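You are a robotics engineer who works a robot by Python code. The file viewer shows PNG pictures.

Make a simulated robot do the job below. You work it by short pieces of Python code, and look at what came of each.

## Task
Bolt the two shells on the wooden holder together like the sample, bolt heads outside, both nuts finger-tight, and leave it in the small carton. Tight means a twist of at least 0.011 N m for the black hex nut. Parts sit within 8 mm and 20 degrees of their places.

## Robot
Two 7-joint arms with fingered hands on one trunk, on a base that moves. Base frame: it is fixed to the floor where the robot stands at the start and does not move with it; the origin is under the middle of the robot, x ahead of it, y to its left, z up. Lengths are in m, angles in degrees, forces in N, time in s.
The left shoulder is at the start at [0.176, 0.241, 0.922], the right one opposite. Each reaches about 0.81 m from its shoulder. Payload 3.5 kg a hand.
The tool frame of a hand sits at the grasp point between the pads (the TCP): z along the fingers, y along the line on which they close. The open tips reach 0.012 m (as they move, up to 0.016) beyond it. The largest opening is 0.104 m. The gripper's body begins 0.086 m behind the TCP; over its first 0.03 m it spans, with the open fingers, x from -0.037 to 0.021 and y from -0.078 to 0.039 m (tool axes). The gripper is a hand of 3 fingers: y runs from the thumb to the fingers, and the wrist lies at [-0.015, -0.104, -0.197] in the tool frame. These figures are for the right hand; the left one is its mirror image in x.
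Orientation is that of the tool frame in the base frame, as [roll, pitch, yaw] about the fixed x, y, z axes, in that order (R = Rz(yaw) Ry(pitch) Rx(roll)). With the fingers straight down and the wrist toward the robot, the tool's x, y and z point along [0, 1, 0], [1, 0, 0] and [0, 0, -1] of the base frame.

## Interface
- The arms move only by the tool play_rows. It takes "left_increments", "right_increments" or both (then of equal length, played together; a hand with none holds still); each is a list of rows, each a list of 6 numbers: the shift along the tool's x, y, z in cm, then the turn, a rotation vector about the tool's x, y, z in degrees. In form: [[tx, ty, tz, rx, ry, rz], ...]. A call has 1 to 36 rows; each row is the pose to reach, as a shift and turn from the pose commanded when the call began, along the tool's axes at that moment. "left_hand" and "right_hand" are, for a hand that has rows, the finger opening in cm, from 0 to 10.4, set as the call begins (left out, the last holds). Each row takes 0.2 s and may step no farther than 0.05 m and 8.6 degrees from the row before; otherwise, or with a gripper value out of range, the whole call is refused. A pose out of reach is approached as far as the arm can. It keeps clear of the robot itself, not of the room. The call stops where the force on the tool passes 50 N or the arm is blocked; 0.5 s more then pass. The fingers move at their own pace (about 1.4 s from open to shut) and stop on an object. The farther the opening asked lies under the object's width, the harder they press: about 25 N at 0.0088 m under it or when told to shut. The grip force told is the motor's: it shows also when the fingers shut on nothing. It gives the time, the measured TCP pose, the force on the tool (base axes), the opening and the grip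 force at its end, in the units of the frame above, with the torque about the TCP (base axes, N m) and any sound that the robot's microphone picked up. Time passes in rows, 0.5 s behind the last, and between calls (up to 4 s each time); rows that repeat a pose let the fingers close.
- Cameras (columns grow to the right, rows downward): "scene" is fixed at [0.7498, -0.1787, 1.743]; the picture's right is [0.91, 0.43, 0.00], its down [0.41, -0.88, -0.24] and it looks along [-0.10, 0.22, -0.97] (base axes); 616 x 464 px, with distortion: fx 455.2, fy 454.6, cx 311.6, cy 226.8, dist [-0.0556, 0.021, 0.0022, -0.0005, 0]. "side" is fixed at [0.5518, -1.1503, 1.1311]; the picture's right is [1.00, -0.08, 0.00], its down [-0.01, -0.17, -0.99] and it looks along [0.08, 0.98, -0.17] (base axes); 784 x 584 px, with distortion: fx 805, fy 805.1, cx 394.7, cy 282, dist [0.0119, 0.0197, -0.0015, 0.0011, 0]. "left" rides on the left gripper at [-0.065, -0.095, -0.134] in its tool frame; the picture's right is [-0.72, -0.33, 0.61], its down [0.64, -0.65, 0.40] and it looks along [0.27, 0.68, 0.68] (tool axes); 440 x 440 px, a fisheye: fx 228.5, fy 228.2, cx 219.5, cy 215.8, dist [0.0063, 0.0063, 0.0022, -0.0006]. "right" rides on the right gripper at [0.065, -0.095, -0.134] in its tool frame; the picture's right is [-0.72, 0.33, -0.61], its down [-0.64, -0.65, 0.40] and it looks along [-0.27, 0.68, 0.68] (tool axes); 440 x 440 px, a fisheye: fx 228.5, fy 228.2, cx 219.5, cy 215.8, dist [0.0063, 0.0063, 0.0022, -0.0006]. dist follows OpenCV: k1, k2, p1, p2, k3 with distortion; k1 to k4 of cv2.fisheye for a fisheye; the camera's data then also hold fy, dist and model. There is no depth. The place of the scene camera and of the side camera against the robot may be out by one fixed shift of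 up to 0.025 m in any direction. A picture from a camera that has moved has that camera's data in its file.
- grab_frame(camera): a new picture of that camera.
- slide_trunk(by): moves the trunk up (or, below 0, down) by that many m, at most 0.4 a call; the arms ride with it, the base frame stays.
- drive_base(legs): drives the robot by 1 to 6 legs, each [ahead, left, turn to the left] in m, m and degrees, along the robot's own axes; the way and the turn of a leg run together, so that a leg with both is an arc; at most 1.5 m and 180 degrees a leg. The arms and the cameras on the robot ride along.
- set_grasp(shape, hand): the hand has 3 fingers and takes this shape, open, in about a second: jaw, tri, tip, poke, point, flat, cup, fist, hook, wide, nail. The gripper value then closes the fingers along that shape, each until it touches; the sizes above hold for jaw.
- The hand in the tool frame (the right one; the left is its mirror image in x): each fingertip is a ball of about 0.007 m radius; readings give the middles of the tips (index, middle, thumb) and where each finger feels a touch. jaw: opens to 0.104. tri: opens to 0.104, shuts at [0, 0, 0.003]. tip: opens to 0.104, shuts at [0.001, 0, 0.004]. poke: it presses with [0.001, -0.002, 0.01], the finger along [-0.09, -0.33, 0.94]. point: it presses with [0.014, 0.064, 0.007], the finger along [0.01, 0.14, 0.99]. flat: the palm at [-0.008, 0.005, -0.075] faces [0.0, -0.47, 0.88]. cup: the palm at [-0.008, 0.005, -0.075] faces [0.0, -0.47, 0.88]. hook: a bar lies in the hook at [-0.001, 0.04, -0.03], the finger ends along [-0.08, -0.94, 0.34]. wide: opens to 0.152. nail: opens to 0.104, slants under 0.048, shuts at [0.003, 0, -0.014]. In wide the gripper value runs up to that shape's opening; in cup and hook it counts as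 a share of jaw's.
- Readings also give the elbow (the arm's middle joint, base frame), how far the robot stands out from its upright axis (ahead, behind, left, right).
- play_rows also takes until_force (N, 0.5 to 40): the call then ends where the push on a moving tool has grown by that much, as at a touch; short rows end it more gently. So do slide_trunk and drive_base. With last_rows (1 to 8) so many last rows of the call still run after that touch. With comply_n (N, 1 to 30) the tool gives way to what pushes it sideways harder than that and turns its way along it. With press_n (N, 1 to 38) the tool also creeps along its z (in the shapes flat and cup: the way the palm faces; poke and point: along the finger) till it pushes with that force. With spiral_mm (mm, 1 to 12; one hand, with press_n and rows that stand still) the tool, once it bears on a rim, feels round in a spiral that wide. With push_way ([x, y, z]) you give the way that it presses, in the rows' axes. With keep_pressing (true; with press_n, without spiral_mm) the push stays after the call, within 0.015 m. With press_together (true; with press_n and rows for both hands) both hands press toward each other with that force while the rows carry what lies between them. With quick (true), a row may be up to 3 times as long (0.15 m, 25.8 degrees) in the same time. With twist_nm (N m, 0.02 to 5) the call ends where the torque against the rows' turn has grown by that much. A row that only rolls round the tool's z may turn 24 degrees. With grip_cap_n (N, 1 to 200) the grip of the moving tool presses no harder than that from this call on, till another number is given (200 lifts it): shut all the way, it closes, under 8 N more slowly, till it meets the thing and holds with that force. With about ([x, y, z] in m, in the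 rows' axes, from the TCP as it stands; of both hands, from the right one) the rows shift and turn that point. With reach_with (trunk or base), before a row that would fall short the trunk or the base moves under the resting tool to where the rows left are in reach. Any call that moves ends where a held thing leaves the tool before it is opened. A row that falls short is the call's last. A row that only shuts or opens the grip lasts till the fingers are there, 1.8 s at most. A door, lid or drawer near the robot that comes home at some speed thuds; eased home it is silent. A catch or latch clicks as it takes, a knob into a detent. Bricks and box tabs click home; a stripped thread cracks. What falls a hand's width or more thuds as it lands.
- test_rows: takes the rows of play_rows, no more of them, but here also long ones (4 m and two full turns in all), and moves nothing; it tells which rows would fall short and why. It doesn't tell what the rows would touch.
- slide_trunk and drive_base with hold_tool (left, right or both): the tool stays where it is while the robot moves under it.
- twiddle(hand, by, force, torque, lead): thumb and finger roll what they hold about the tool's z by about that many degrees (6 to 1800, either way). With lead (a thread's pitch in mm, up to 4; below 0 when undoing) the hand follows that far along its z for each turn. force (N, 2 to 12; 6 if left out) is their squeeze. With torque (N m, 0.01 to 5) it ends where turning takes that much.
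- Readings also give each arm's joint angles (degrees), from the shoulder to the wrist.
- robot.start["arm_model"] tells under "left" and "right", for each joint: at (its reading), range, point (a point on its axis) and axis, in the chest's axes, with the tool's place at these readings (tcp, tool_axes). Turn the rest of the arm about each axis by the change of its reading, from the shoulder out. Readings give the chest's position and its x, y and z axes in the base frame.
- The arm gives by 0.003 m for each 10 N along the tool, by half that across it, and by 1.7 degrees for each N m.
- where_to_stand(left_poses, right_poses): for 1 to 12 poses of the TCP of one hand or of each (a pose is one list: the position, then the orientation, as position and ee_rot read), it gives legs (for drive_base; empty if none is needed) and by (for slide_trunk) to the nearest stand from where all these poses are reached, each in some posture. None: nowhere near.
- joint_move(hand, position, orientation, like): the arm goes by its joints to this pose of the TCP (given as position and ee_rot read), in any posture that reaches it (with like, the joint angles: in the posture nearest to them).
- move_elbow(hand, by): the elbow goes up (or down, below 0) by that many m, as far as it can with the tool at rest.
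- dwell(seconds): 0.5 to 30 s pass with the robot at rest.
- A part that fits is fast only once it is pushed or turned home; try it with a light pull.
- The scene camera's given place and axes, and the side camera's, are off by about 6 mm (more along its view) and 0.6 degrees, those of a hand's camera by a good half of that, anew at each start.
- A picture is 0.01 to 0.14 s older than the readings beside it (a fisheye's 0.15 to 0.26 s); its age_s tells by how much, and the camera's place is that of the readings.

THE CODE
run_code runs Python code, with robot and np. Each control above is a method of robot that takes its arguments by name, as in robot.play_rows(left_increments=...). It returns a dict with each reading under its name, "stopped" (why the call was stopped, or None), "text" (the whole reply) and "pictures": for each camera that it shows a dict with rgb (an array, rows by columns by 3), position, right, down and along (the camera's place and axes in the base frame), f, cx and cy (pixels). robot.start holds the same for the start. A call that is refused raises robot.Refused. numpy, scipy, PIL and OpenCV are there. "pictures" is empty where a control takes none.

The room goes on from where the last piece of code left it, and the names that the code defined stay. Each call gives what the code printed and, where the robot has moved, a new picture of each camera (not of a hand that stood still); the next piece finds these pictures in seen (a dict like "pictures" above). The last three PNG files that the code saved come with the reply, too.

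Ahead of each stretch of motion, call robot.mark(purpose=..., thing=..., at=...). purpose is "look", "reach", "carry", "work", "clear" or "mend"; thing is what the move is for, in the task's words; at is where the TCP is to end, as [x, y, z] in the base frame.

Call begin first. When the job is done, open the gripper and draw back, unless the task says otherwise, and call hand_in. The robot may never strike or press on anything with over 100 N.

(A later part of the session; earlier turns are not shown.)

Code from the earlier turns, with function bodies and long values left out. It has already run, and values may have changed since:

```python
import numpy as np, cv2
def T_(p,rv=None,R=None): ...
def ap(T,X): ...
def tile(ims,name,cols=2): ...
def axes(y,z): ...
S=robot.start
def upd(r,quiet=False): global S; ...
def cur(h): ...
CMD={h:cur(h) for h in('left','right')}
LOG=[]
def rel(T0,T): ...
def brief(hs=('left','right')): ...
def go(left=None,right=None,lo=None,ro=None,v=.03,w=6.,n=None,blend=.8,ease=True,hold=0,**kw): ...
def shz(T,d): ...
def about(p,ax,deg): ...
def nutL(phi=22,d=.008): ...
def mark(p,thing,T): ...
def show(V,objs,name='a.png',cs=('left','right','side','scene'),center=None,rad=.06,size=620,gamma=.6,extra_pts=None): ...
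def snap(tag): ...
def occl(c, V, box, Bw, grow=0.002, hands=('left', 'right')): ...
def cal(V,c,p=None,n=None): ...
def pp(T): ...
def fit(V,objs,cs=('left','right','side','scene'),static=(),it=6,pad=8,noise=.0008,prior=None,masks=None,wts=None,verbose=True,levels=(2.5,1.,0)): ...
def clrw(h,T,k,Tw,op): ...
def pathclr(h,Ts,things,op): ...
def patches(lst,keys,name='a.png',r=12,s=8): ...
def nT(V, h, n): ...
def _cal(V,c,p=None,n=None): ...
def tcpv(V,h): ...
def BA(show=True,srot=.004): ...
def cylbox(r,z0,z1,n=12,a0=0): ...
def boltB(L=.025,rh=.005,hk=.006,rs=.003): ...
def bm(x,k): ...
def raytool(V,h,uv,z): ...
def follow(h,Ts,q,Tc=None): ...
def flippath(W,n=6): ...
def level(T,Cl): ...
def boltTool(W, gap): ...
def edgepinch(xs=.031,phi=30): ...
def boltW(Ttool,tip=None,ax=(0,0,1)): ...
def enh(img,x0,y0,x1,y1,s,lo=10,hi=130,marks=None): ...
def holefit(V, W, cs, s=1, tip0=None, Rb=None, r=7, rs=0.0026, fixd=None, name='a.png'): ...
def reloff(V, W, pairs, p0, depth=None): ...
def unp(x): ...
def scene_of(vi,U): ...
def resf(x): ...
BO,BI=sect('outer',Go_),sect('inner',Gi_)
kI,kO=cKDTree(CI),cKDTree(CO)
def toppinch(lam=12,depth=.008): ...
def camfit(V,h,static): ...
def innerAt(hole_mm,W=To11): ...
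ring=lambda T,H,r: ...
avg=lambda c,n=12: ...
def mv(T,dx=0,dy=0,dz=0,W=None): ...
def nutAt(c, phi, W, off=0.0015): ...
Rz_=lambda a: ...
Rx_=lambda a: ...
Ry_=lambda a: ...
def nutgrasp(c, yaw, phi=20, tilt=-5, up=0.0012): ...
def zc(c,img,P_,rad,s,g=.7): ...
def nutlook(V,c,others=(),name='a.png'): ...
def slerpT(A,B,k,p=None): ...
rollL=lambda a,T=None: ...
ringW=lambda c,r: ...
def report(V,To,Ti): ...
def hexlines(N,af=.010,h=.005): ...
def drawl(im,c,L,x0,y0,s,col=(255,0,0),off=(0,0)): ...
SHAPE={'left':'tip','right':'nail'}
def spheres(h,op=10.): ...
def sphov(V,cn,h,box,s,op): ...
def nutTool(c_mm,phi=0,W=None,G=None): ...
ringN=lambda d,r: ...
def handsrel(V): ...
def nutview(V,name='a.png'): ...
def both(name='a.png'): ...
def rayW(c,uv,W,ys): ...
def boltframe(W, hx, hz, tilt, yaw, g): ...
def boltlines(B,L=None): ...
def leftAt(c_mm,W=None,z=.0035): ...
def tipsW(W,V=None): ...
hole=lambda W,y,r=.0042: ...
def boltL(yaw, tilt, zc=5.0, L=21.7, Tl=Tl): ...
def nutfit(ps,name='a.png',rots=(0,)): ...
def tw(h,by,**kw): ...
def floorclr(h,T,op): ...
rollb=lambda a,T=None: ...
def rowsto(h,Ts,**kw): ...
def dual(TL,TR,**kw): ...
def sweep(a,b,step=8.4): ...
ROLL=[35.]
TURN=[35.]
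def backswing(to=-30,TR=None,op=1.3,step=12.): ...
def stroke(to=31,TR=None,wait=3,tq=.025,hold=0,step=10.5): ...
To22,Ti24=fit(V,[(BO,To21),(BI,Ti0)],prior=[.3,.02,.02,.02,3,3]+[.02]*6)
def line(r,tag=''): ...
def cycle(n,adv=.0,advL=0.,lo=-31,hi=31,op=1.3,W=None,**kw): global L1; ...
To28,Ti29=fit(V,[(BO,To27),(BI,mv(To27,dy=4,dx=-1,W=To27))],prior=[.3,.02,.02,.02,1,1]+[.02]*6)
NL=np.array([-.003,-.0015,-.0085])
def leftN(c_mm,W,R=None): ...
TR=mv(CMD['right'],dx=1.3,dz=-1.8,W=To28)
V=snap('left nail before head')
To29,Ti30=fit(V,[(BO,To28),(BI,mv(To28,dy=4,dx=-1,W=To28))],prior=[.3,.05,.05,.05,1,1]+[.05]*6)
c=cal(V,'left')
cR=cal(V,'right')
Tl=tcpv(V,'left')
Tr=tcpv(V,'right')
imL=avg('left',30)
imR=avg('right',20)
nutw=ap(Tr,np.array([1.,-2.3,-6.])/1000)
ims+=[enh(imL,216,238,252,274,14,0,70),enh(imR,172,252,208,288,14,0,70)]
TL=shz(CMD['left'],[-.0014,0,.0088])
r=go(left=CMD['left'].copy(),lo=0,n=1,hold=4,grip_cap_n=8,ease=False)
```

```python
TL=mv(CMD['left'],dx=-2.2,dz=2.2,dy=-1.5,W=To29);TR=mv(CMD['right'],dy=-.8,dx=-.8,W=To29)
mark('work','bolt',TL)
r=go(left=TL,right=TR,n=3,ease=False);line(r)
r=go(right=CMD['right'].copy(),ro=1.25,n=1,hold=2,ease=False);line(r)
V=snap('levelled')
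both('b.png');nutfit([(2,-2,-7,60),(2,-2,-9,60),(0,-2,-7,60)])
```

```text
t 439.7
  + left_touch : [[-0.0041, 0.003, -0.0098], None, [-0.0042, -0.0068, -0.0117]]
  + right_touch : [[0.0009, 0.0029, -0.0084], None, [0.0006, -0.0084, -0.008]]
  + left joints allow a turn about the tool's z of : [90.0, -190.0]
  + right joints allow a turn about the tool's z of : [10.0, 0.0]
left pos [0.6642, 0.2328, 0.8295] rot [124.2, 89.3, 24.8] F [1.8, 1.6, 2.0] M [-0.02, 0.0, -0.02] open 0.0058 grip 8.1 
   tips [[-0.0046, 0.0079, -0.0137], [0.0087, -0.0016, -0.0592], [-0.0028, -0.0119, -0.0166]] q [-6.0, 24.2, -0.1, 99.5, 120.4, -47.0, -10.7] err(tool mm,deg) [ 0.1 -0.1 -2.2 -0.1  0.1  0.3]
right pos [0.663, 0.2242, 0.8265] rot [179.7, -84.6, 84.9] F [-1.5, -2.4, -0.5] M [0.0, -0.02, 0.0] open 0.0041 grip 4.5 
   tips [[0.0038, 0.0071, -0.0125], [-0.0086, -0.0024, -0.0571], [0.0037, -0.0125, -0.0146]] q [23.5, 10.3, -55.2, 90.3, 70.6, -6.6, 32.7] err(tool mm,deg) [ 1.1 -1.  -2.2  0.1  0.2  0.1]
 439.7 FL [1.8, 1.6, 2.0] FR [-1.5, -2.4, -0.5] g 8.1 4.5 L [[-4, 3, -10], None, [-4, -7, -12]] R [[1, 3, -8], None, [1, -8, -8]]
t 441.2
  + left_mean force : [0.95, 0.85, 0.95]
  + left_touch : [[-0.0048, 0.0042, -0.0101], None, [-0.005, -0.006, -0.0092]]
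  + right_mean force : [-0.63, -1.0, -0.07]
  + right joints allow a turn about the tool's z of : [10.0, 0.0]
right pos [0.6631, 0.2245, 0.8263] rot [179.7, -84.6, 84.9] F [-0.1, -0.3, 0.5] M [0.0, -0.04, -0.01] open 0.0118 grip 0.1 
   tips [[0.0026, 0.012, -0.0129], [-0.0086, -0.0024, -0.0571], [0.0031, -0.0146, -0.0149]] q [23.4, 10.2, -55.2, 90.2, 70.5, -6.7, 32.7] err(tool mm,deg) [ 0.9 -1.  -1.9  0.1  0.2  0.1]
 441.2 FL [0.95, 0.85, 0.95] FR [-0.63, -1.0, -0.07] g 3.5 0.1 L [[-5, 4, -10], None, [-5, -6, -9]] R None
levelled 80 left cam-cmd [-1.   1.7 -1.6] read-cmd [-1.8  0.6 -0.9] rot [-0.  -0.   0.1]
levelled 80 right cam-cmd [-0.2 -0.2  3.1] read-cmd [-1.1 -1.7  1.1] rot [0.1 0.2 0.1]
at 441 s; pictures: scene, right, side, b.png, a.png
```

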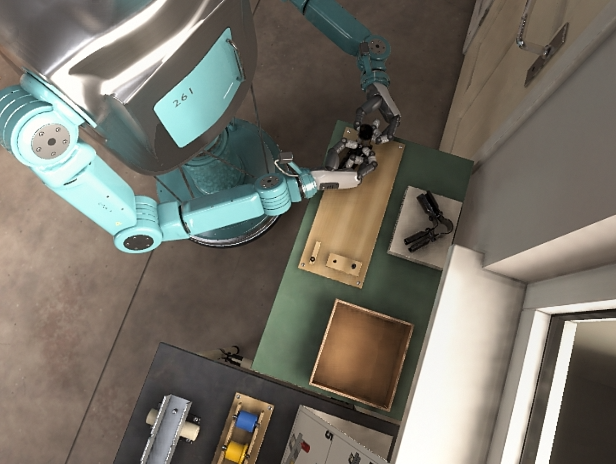

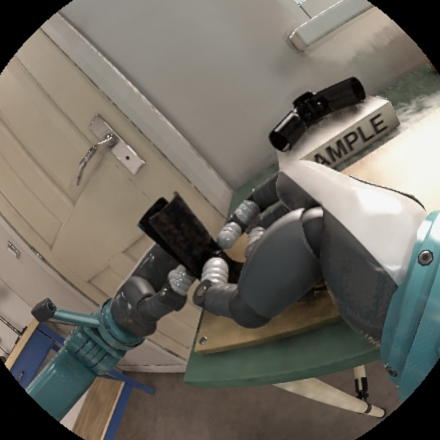

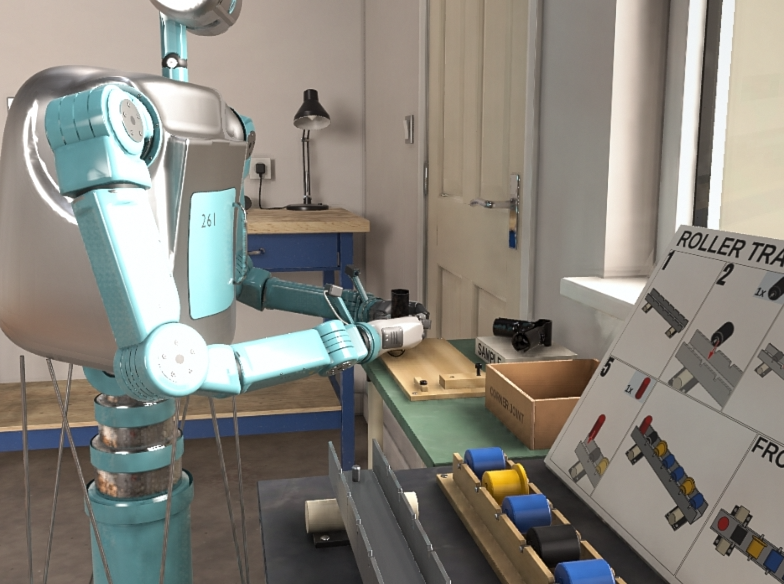

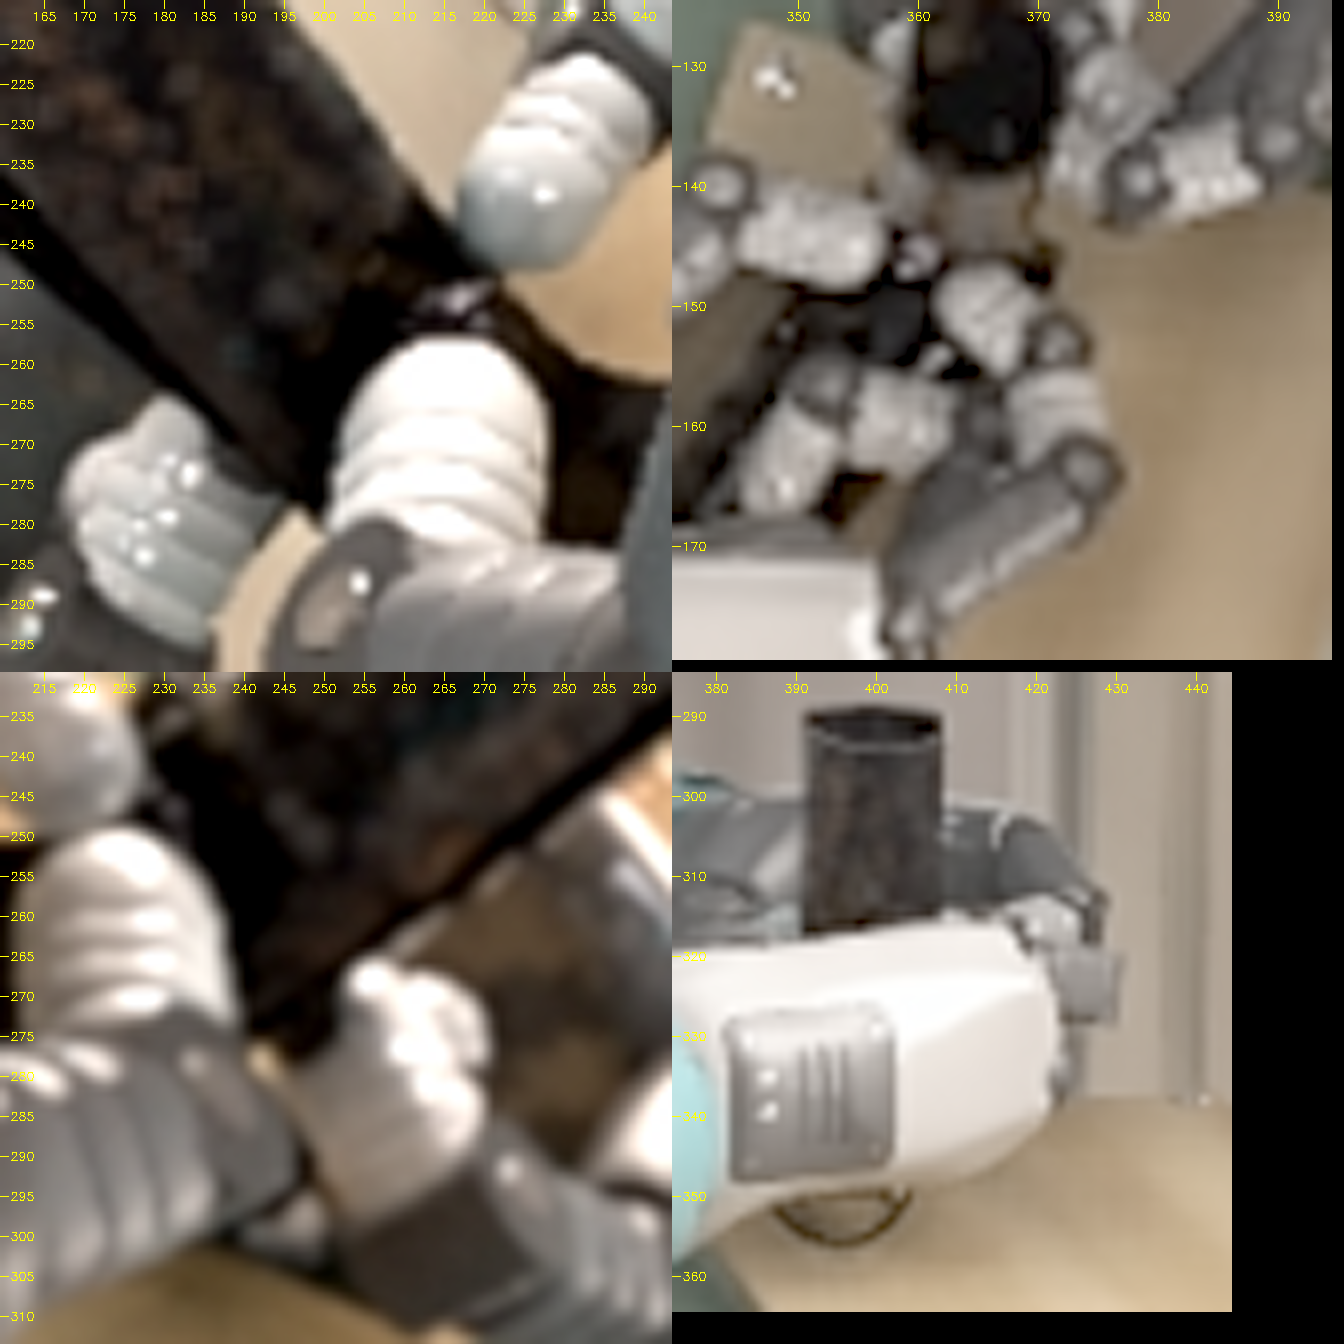

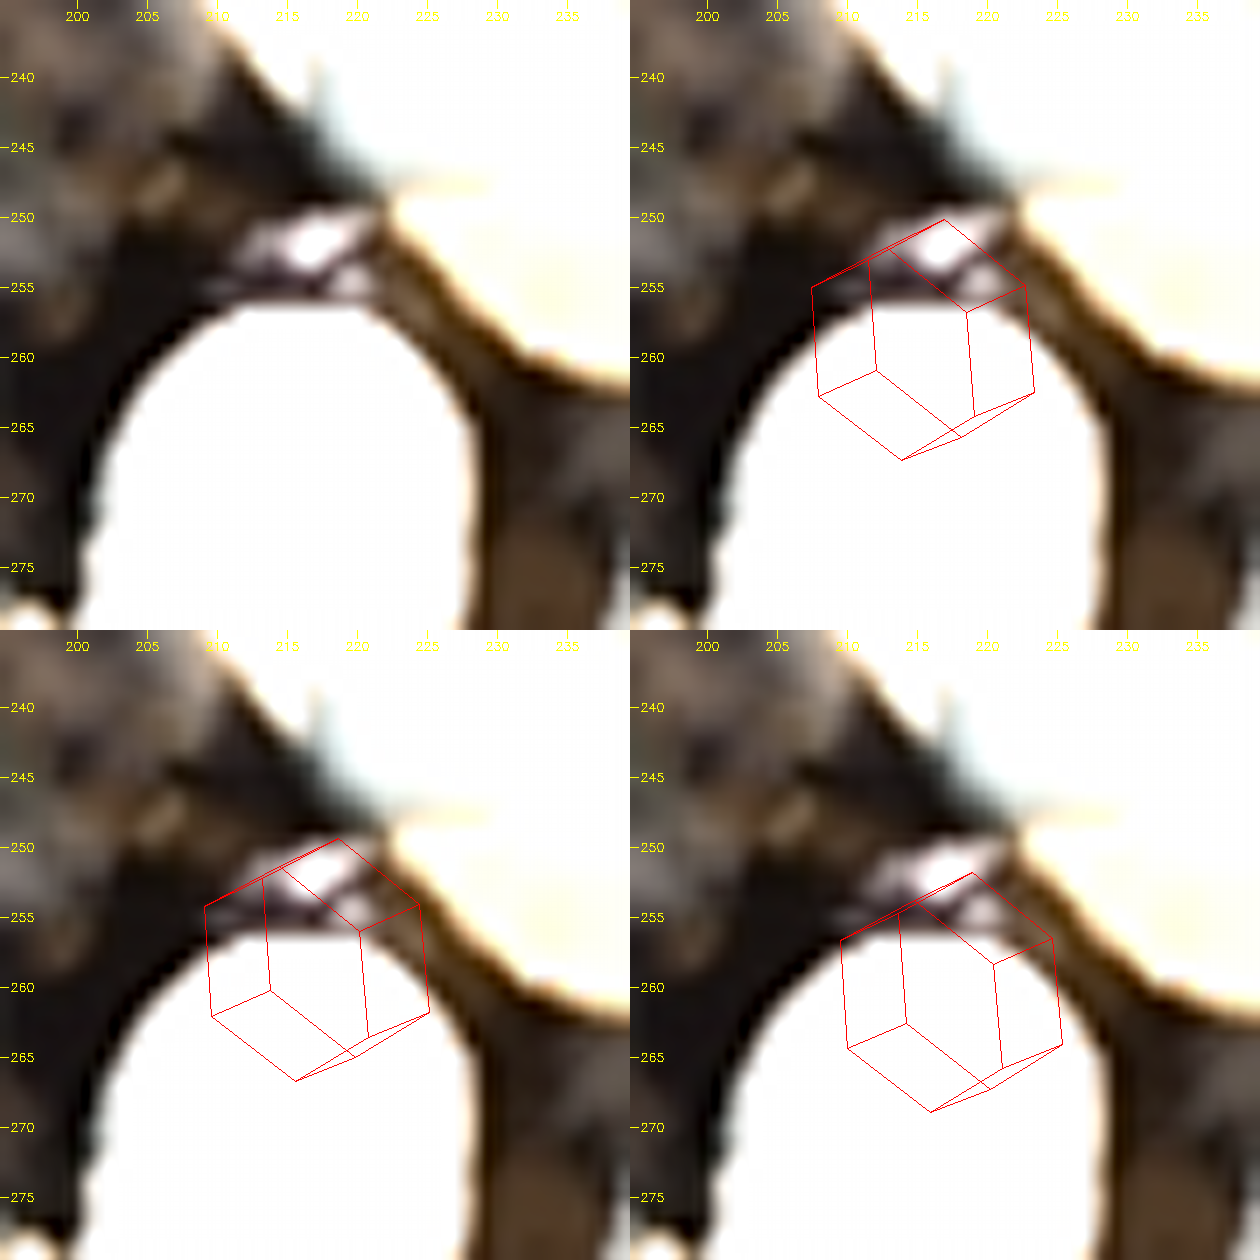

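```python
To30,Ti31=fit(V,[(BO,To29),(BI,mv(To29,dy=5,dx=-1,W=To29))],prior=[.3,.05,.05,.05,1,1]+[.1]*6);print(np.round(rel(To29,To30),2))
Tl=tcpv(V,'left');Tr=tcpv(V,'right')
HEAD=np.array([-4.5,-1.2,-8.8])/1000
nutw=ap(Tr,np.array([2,-2.5,-9.3])/1000);headw=ap(Tl,HEAD);ax=nutw-headw;d=np.linalg.norm(ax);ax/=d
print('L',d*1000-5.5,'axis in left',(Tl[:3,:3].T@ax).round(2),'head',(ap(np.linalg.inv(To30),headw)*1000).round(1),'nut',(ap(np.linalg.inv(To30),nutw)*1000).round(1));tipsW(To30,V)
AX=Tl[:3,:3].T@ax;AX=(AX*.75+np.array([0,0,.25]));AX/=np.linalg.norm(AX);L1=CMD['left'].copy();ROLL[0]=0
Tc=Tl@np.linalg.inv(L1)
for a in range(-60,61,10):
    T=Tl@about(HEAD,AX,a);print(a,clrw('left',T,kO,To30,5.5),floorclr('left',T,5.5),end=' | ')
```

```text
fit 294.1 moved [-0.   0.5  0.9  0.2 -0.  -0.1 -3.1 -2.8  6.6 -1.5  6.1 -1.6] cam offs [ 2.9  0.   0.7 -1.   0.2 -1.8]
[ 0.    0.05  0.1   0.25 -0.01 -0.14]
L 19.419726088832068 axis in left [ 0.14 -0.1   0.98] head [29.3 14.8 -1.3] nut [25.7 -9.7  1.1]
left tips [[29.4, 19.7, -10.4], [27.8, 21.8, 9.6]] TCP [24.8  6.  -2.5]
right tips [[26.6, -12.2, -13.6], [27.5, -16.0, 12.8]] TCP [22.8 -0.5 -0.7]
-60 -2.4 4.2 | -50 -0.6 5.1 | -40 1.3 7.0 | -30 2.8 10.0 | -20 3.0 13.8 | -10 3.2 18.5 | 0 3.4 23.6 | 10 3.6 25.9 | 20 3.5 24.0 | 30 3.3 18.5 | 40 2.9 13.8 | 50 1.3 9.8 | 60 -0.1 4.9 |
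at 441 s; pictures: none, as the robot has not moved
```

```python
def backswing(to=-30,TR=None,op=1.3,step=12.,**kw):
    TR=CMD['right'] if TR is None else TR
    A=[ROLL[0]]+sweep(ROLL[0],to,step);TL=[rollb(a) for a in A]
    r=dual(TL,[TR]*len(TL),right_hand=op,quick=step>8.5,**kw);ROLL[0]=to;line(r,'back');return r
mark('work','bolt',rollb(35))
r=backswing(-28,shz(CMD['right'],[-.0003,-.001,0]),1.25,step=8.4,left_hand=0)
I1=avg('right',12)
r=stroke(34,wait=4,step=8.4,tq=.02);TURN[0]+=62
I2=avg('right',12)
tile([enh(i,200,238,230,268,18,0,90) for i in(I1,I2)],'a.png',2)
both('b.png')
```

```text
back 442.8 FL [0.2, -0.5, 0.0] FR [0.1, -1.2, 0.1] g 4.0 0.1 L [[-6, 3, -10], None, [-5, -7, -8]] R None
fwd 34 446.2 FL [1.4, 1.1, 0.5] FR [-1.0, -0.4, -0.2] g 3.6 5.2 L [[-5, 4, -8], None, [-5, -6, -8]] R [[2, 3, -9], None, [1, -8, -10]]
at 446 s; pictures: scene, right, left, side, a.png, b.png
```

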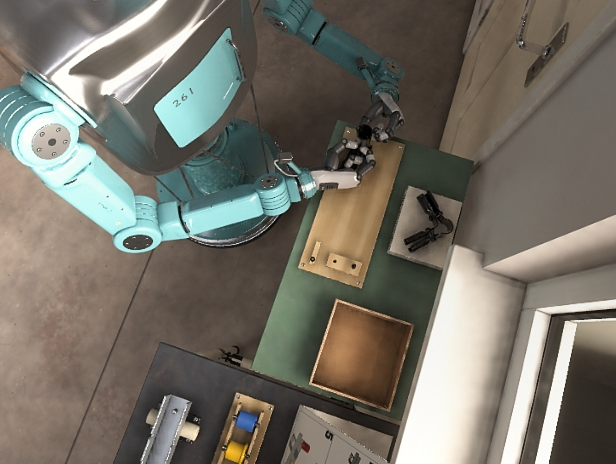

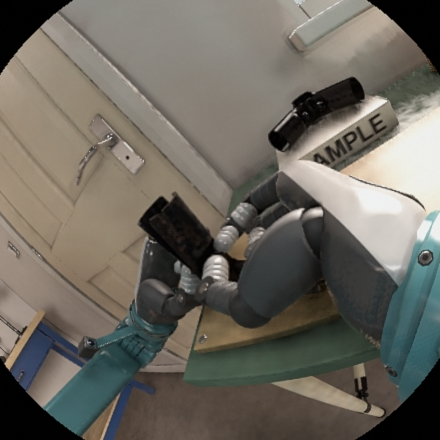

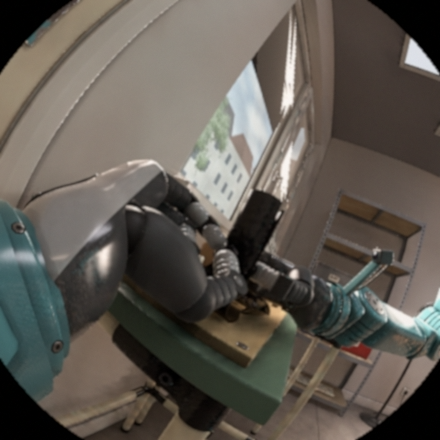

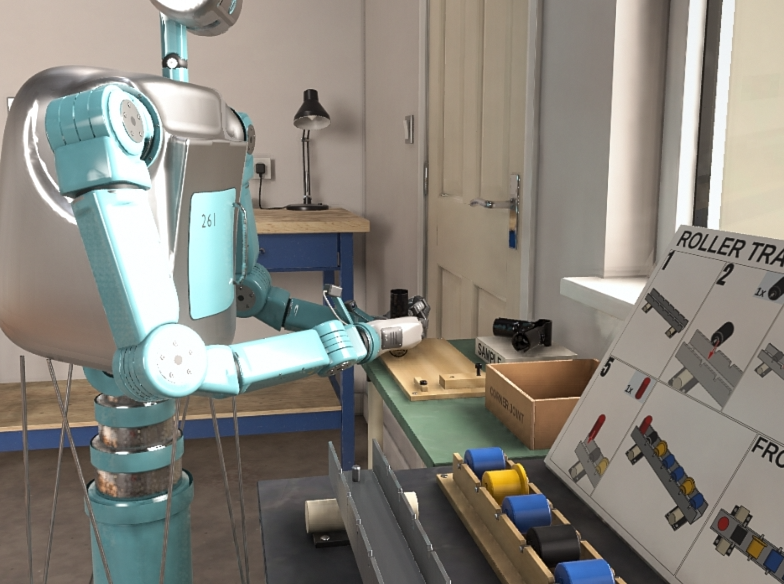

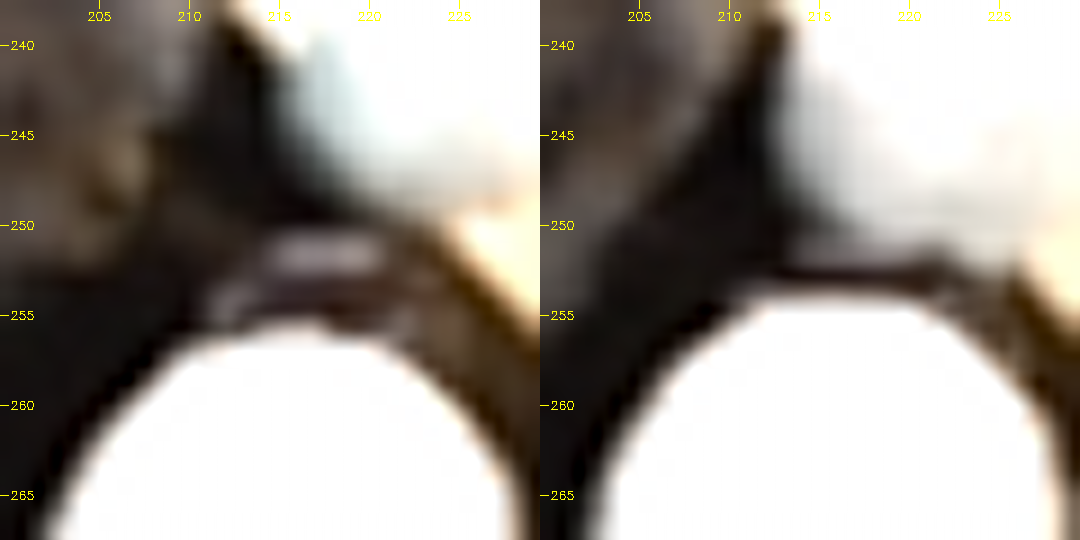

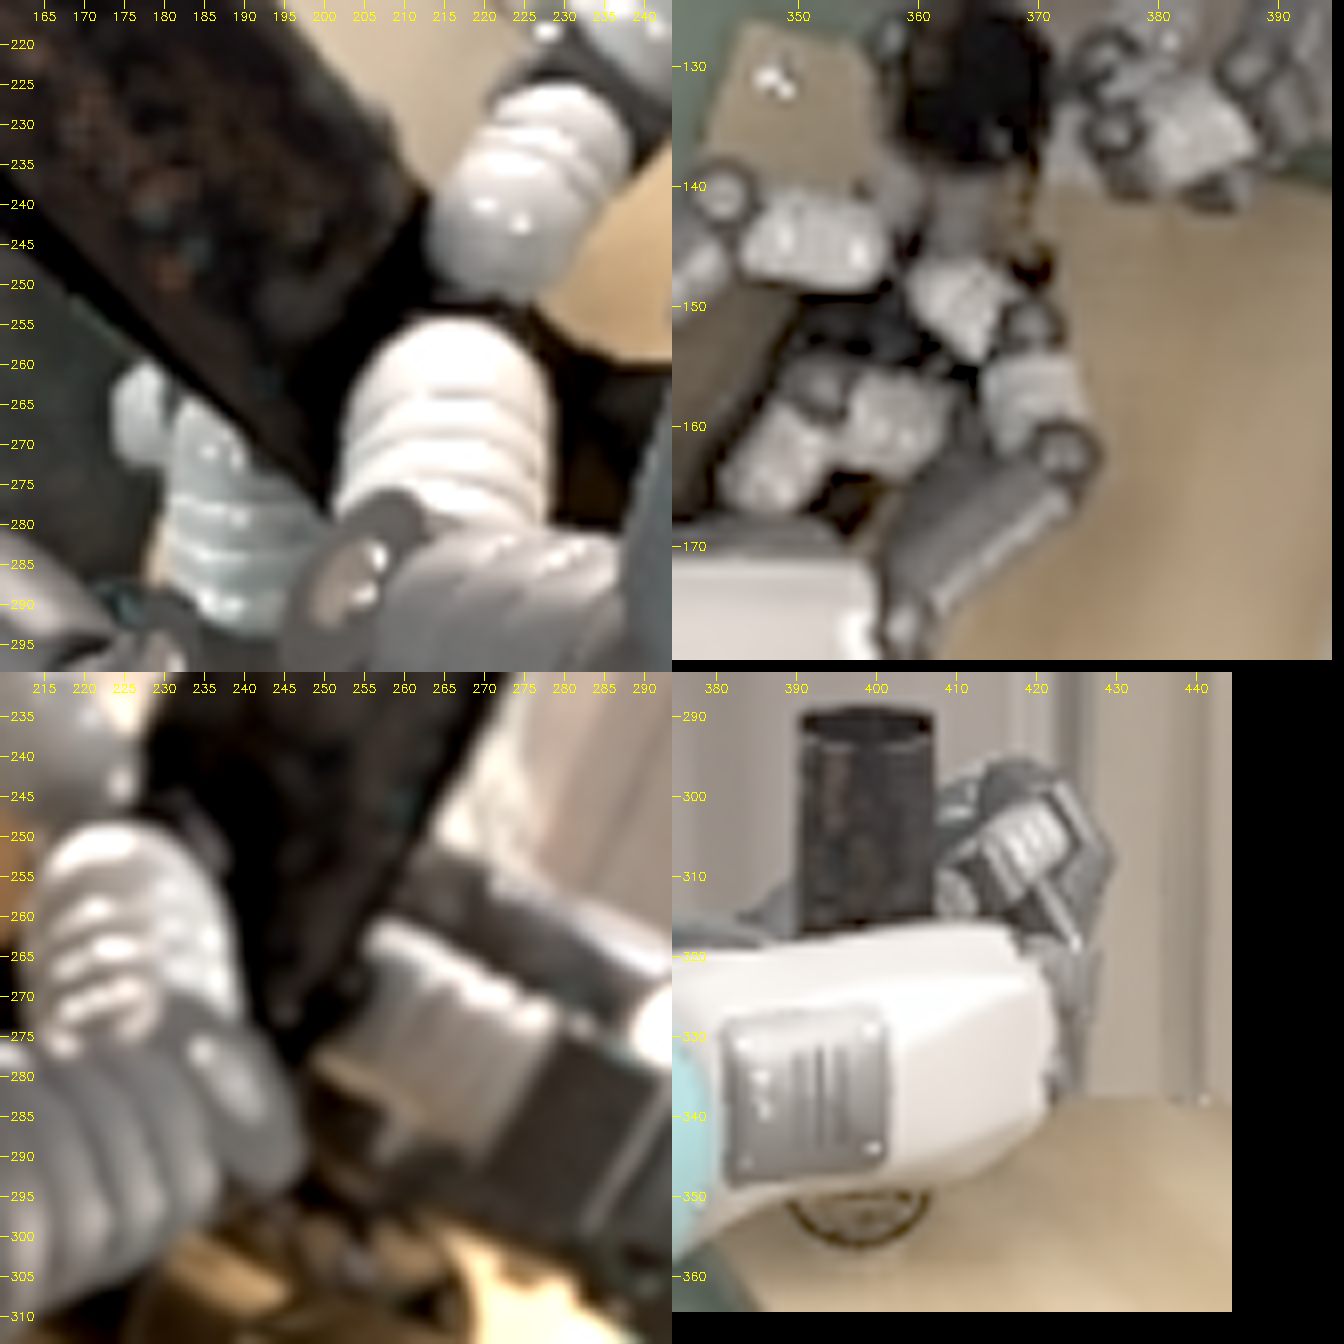

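```python
NH=np.array([-3.3,-1.3,-7.5])/1000
def recentre(touch_off=1.5):
    global L1,HEAD
    t=np.array([S['left_touch'][0],S['left_touch'][2]]).mean(0)
    hp=np.array([t[0],t[1],0]);hp[2]=(t[2]+.0015) if t[2]>-.0095 else -.0078
    hw=ap(CMD['left'],hp);R=L1[:3,:3];L1=T_(hw-R@NH,R=R);HEAD=NH.copy();print('head was at',(hp*1000).round(1))
def backL(to=-28,op=1.3,step=12.):
    A=[ROLL[0]]+sweep(ROLL[0],to,step);TL=[CMD['left'].copy()]+[rollb(a) for a in A[1:]]
    r=upd(robot.play_rows(left_increments=[rel(CMD['left'],T) for T in TL],left_hand=op,quick=True),True);LOG.append(r['text'])
    CMD['left']=TL[-1] if not r['stopped'] else cur('left');ROLL[0]=to;line(r,'backL');
    if r['stopped']:print(r['stopped'])
    return r
def strokeL(to=34,wait=4,tq=.02,step=8.4,cap=8):
    A=[ROLL[0]]*wait+sweep(ROLL[0],to,step);TL=[rollb(a) for a in A];a0=ROLL[0]
    r=upd(robot.play_rows(left_increments=[rel(CMD['left'],T) for T in TL],left_hand=0,grip_cap_n=cap,twist_nm=tq,quick=step>8.5),True);LOG.append(r['text'])
    CMD['left']=TL[-1] if not r['stopped'] else cur('left');ROLL[0]=to if not r['stopped'] else rel(L1,CMD['left'])[5];TURN[0]+=ROLL[0]-a0;line(r,'fwdL %.0f'%ROLL[0])
    if r['stopped']:print(r['stopped'])
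    return r
recentre()
r=backL(-28);I1=avg('right',12);J1=avg('left',12)
r=strokeL(34);I2=avg('right',12);J2=avg('left',12)
tile([enh(i,200,238,230,268,18,0,90) for i in(I1,I2)]+[enh(i,210,232,240,262,18,0,90) for i in(J1,J2)],'a.png',2)
```

```text
head was at [-5.  -0.8 -6.4]
backL 448.9 FL [0.4, 0.2, -0.3] FR [0.1, -0.5, 3.6] g 0.1 7.1 L [None, None, [-7, -14, -8]] R [[1, 3, -10], None, [1, -8, -9]]
fwdL 34 453.5 FL [0.3, 1.2, -0.4] FR [-1.2, -1.2, 3.0] g 7.9 7.3 L [[-5, 5, -7], None, [-4, -6, -8]] R [[1, 3, -11], None, [1, -7, -13]]
stopped in row 13 (left hand): the torque grew by the amount asked; the commanded pose is now the measured one
at 454 s; pictures: scene, side, a.png
```

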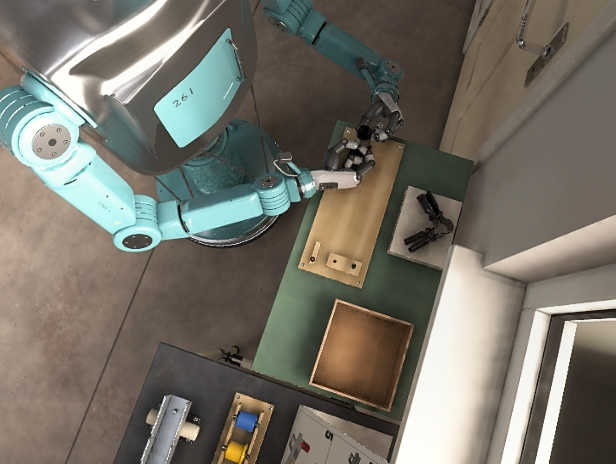

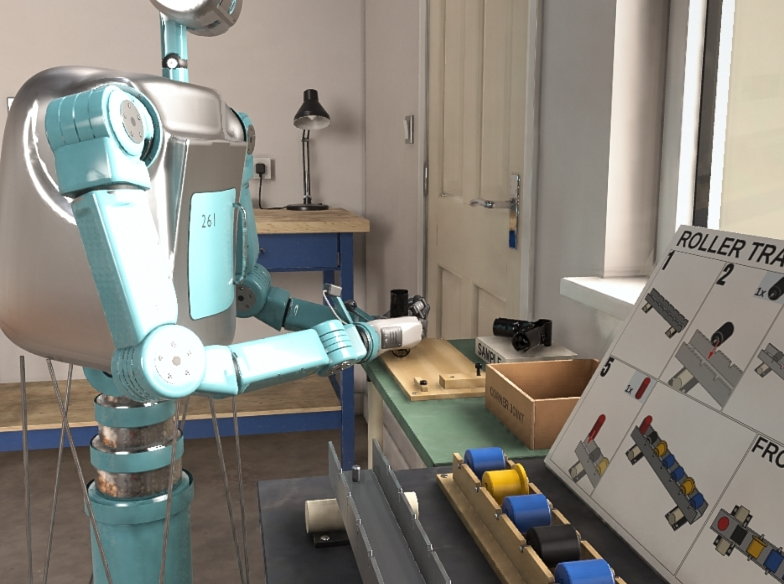

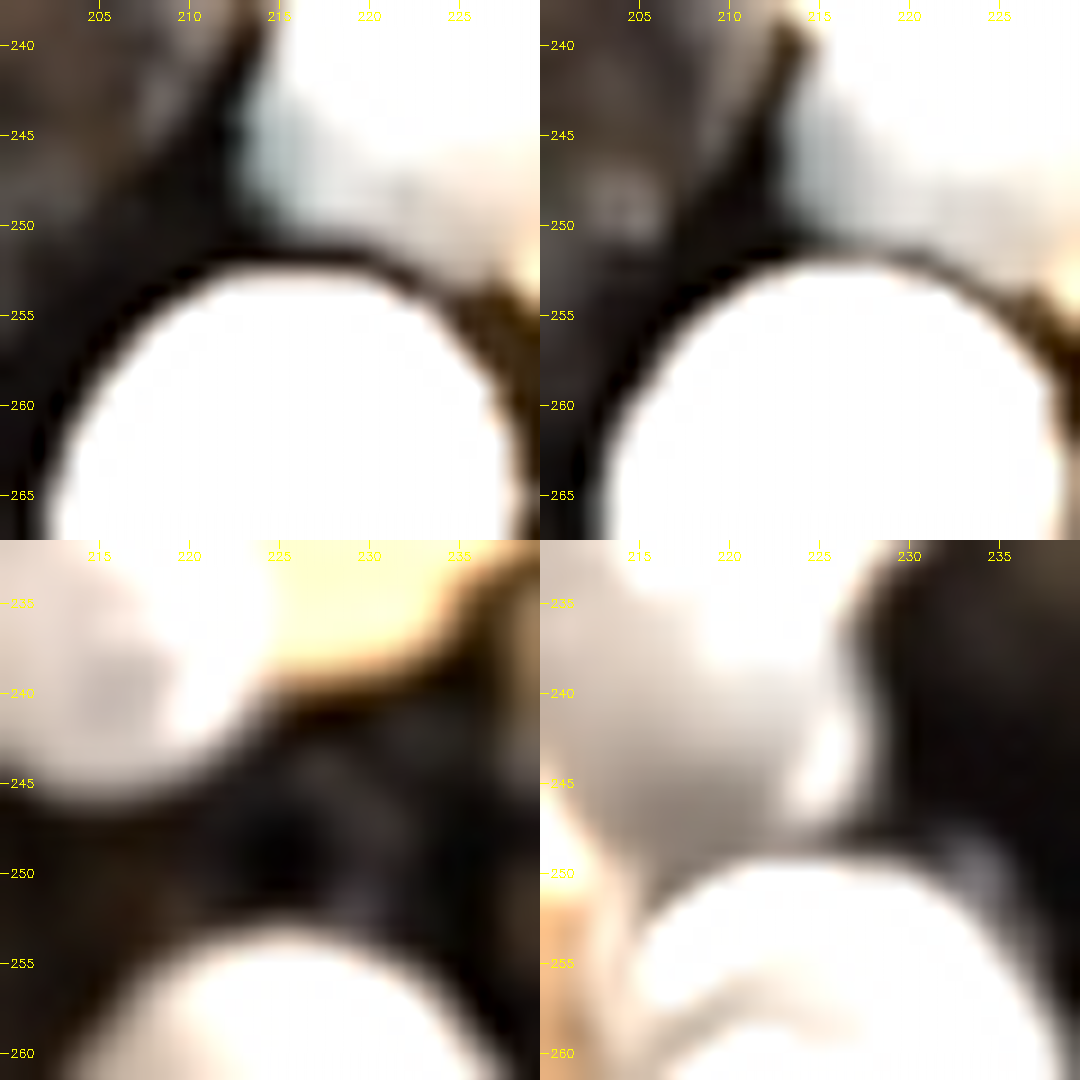

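```python
brief();print(S['chest position'],S['chest axes'],S['trunk travel left (down, up)'])
for t in LOG[-5:]:
    print([l for l in t.split('\n') if l.startswith(('chest p','right_position','right_joint','right_ee'))])
V=snap('twist stop')
both('b.png')
```

```text
left pos [0.6655, 0.2294, 0.8316] rot [87.9, 55.8, -15.5] F [0.3, 1.2, -0.4] M [-0.01, 0.03, 0.04] open 0.0045 grip 7.9 
   tips [[-0.004, 0.0081, -0.0145], [0.0089, -0.0033, -0.0574], [-0.004, -0.0117, -0.0149]] q [6.2, 13.5, 5.8, 77.6, 130.5, -75.8, -49.6] err(tool mm,deg) [-0.  0. -0.  0.  0. -0.]
right pos [0.6612, 0.2243, 0.8271] rot [179.7, -84.6, 84.9] F [-1.2, -1.2, 3.0] M [-0.06, -0.03, -0.04] open 0.0036 grip 7.3 
   tips [[0.0036, 0.007, -0.014], [-0.0092, -0.0024, -0.058], [0.0027, -0.0115, -0.0149]] q [22.6, 10.0, -54.2, 90.9, 69.5, -7.5, 32.9] err(tool mm,deg) [ 2.  -1.8 -2.3  0.1  0.2  0.1]
[0.2809, 0.1448, 1.1515] [[0.9635, -0.2027, -0.1749], [0.2059, 0.9786, 0.0], [0.1712, -0.036, 0.9846]] [-0.246, 0.508]
['right_position: [0.6631, 0.2245, 0.8263]', 'right_ee_rot: [179.7, -84.6, 84.9]', 'right_joint angles: [23.4, 10.2, -55.2, 90.2, 70.5, -6.7, 32.7]', 'chest position: [0.2807, 0.1448, 1.152]']
['right_position: [0.6621, 0.2247, 0.8272]', 'right_ee_rot: [179.7, -84.6, 84.9]', 'right_joint angles: [23.1, 10.2, -54.8, 90.6, 70.2, -7.0, 32.8]', 'chest position: [0.2808, 0.1448, 1.1517]']
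['right_position: [0.6619, 0.2248, 0.8269]', 'right_ee_rot: [179.7, -84.6, 84.9]', 'right_joint angles: [23.0, 10.3, -54.9, 90.6, 70.2, -6.9, 32.7]', 'chest position: [0.281, 0.1448, 1.1517]']
['right_position: [0.662, 0.2248, 0.8272]', 'right_ee_rot: [179.7, -84.6, 84.9]', 'right_joint angles: [23.0, 10.2, -54.7, 90.6, 70.1, -7.0, 32.7]', 'chest position: [0.2807, 0.1447, 1.1515]']
['right_position: [0.6612, 0.2243, 0.8271]', 'right_ee_rot: [179.7, -84.6, 84.9]', 'right_joint angles: [22.6, 10.0, -54.2, 90.9, 69.5, -7.5, 32.9]', 'chest position: [0.2809, 0.1448, 1.1515]']
twist stop 81 left cam-cmd [-0.1  0.3  1.1] read-cmd [0. 0. 0.] rot [-0.  -0.1 -0.1]
twist stop 81 right cam-cmd [-0.2 -1.   4.3] read-cmd [-2.  -1.9  2.2] rot [-0.   0.2  0.1]
at 454 s; pictures: b.png
```

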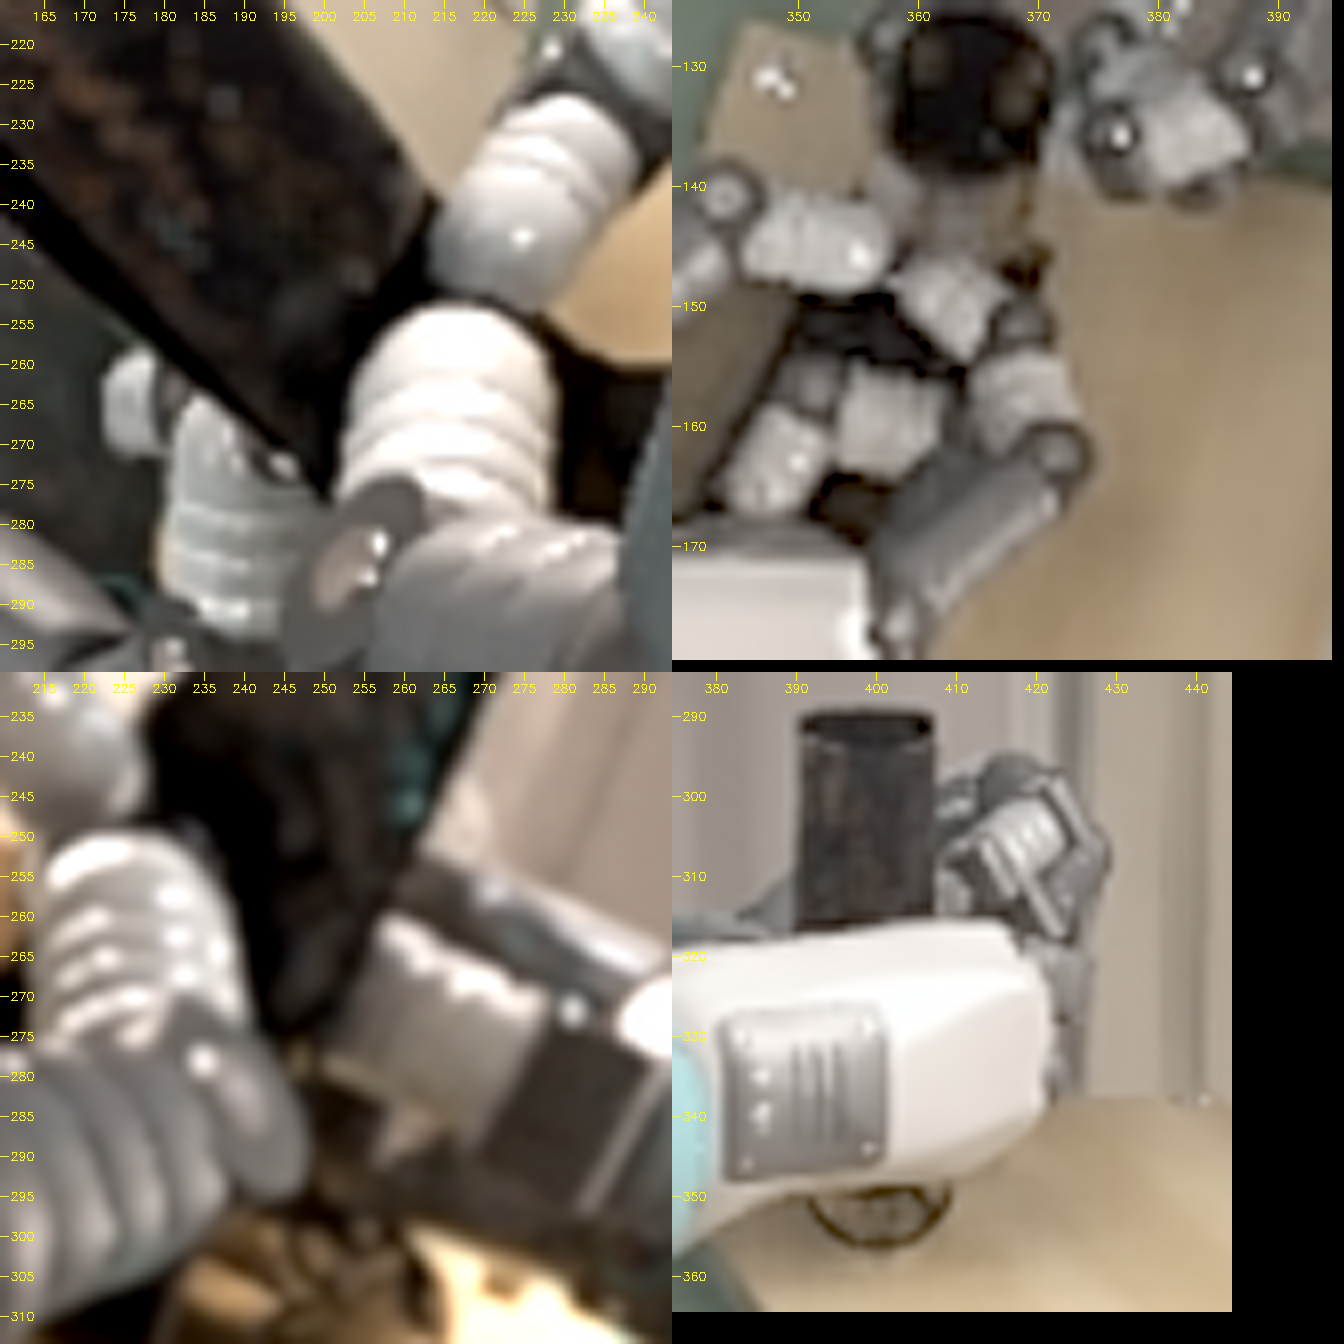

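```python
r=backswing(-26,shz(CMD['right'],[-.0018,0,0]),1.25,step=10)
I1=avg('right',12);nutfit([(2,-2,-8,60),(2,-2,-10,30),(0,-2,-9,60)])
both('b.png')
```

```text
back 455.7 FL [0.6, 0.3, -1.9] FR [-1.8, -0.1, 1.6] g 7.5 0.1 L [[-4, 2, -8], None, [-4, -7, -8]] R [[7, 7, -7], [-17, -2, -38], [5, -8, -13]]
at 456 s; pictures: scene, right, left, side, a.png, b.png
```

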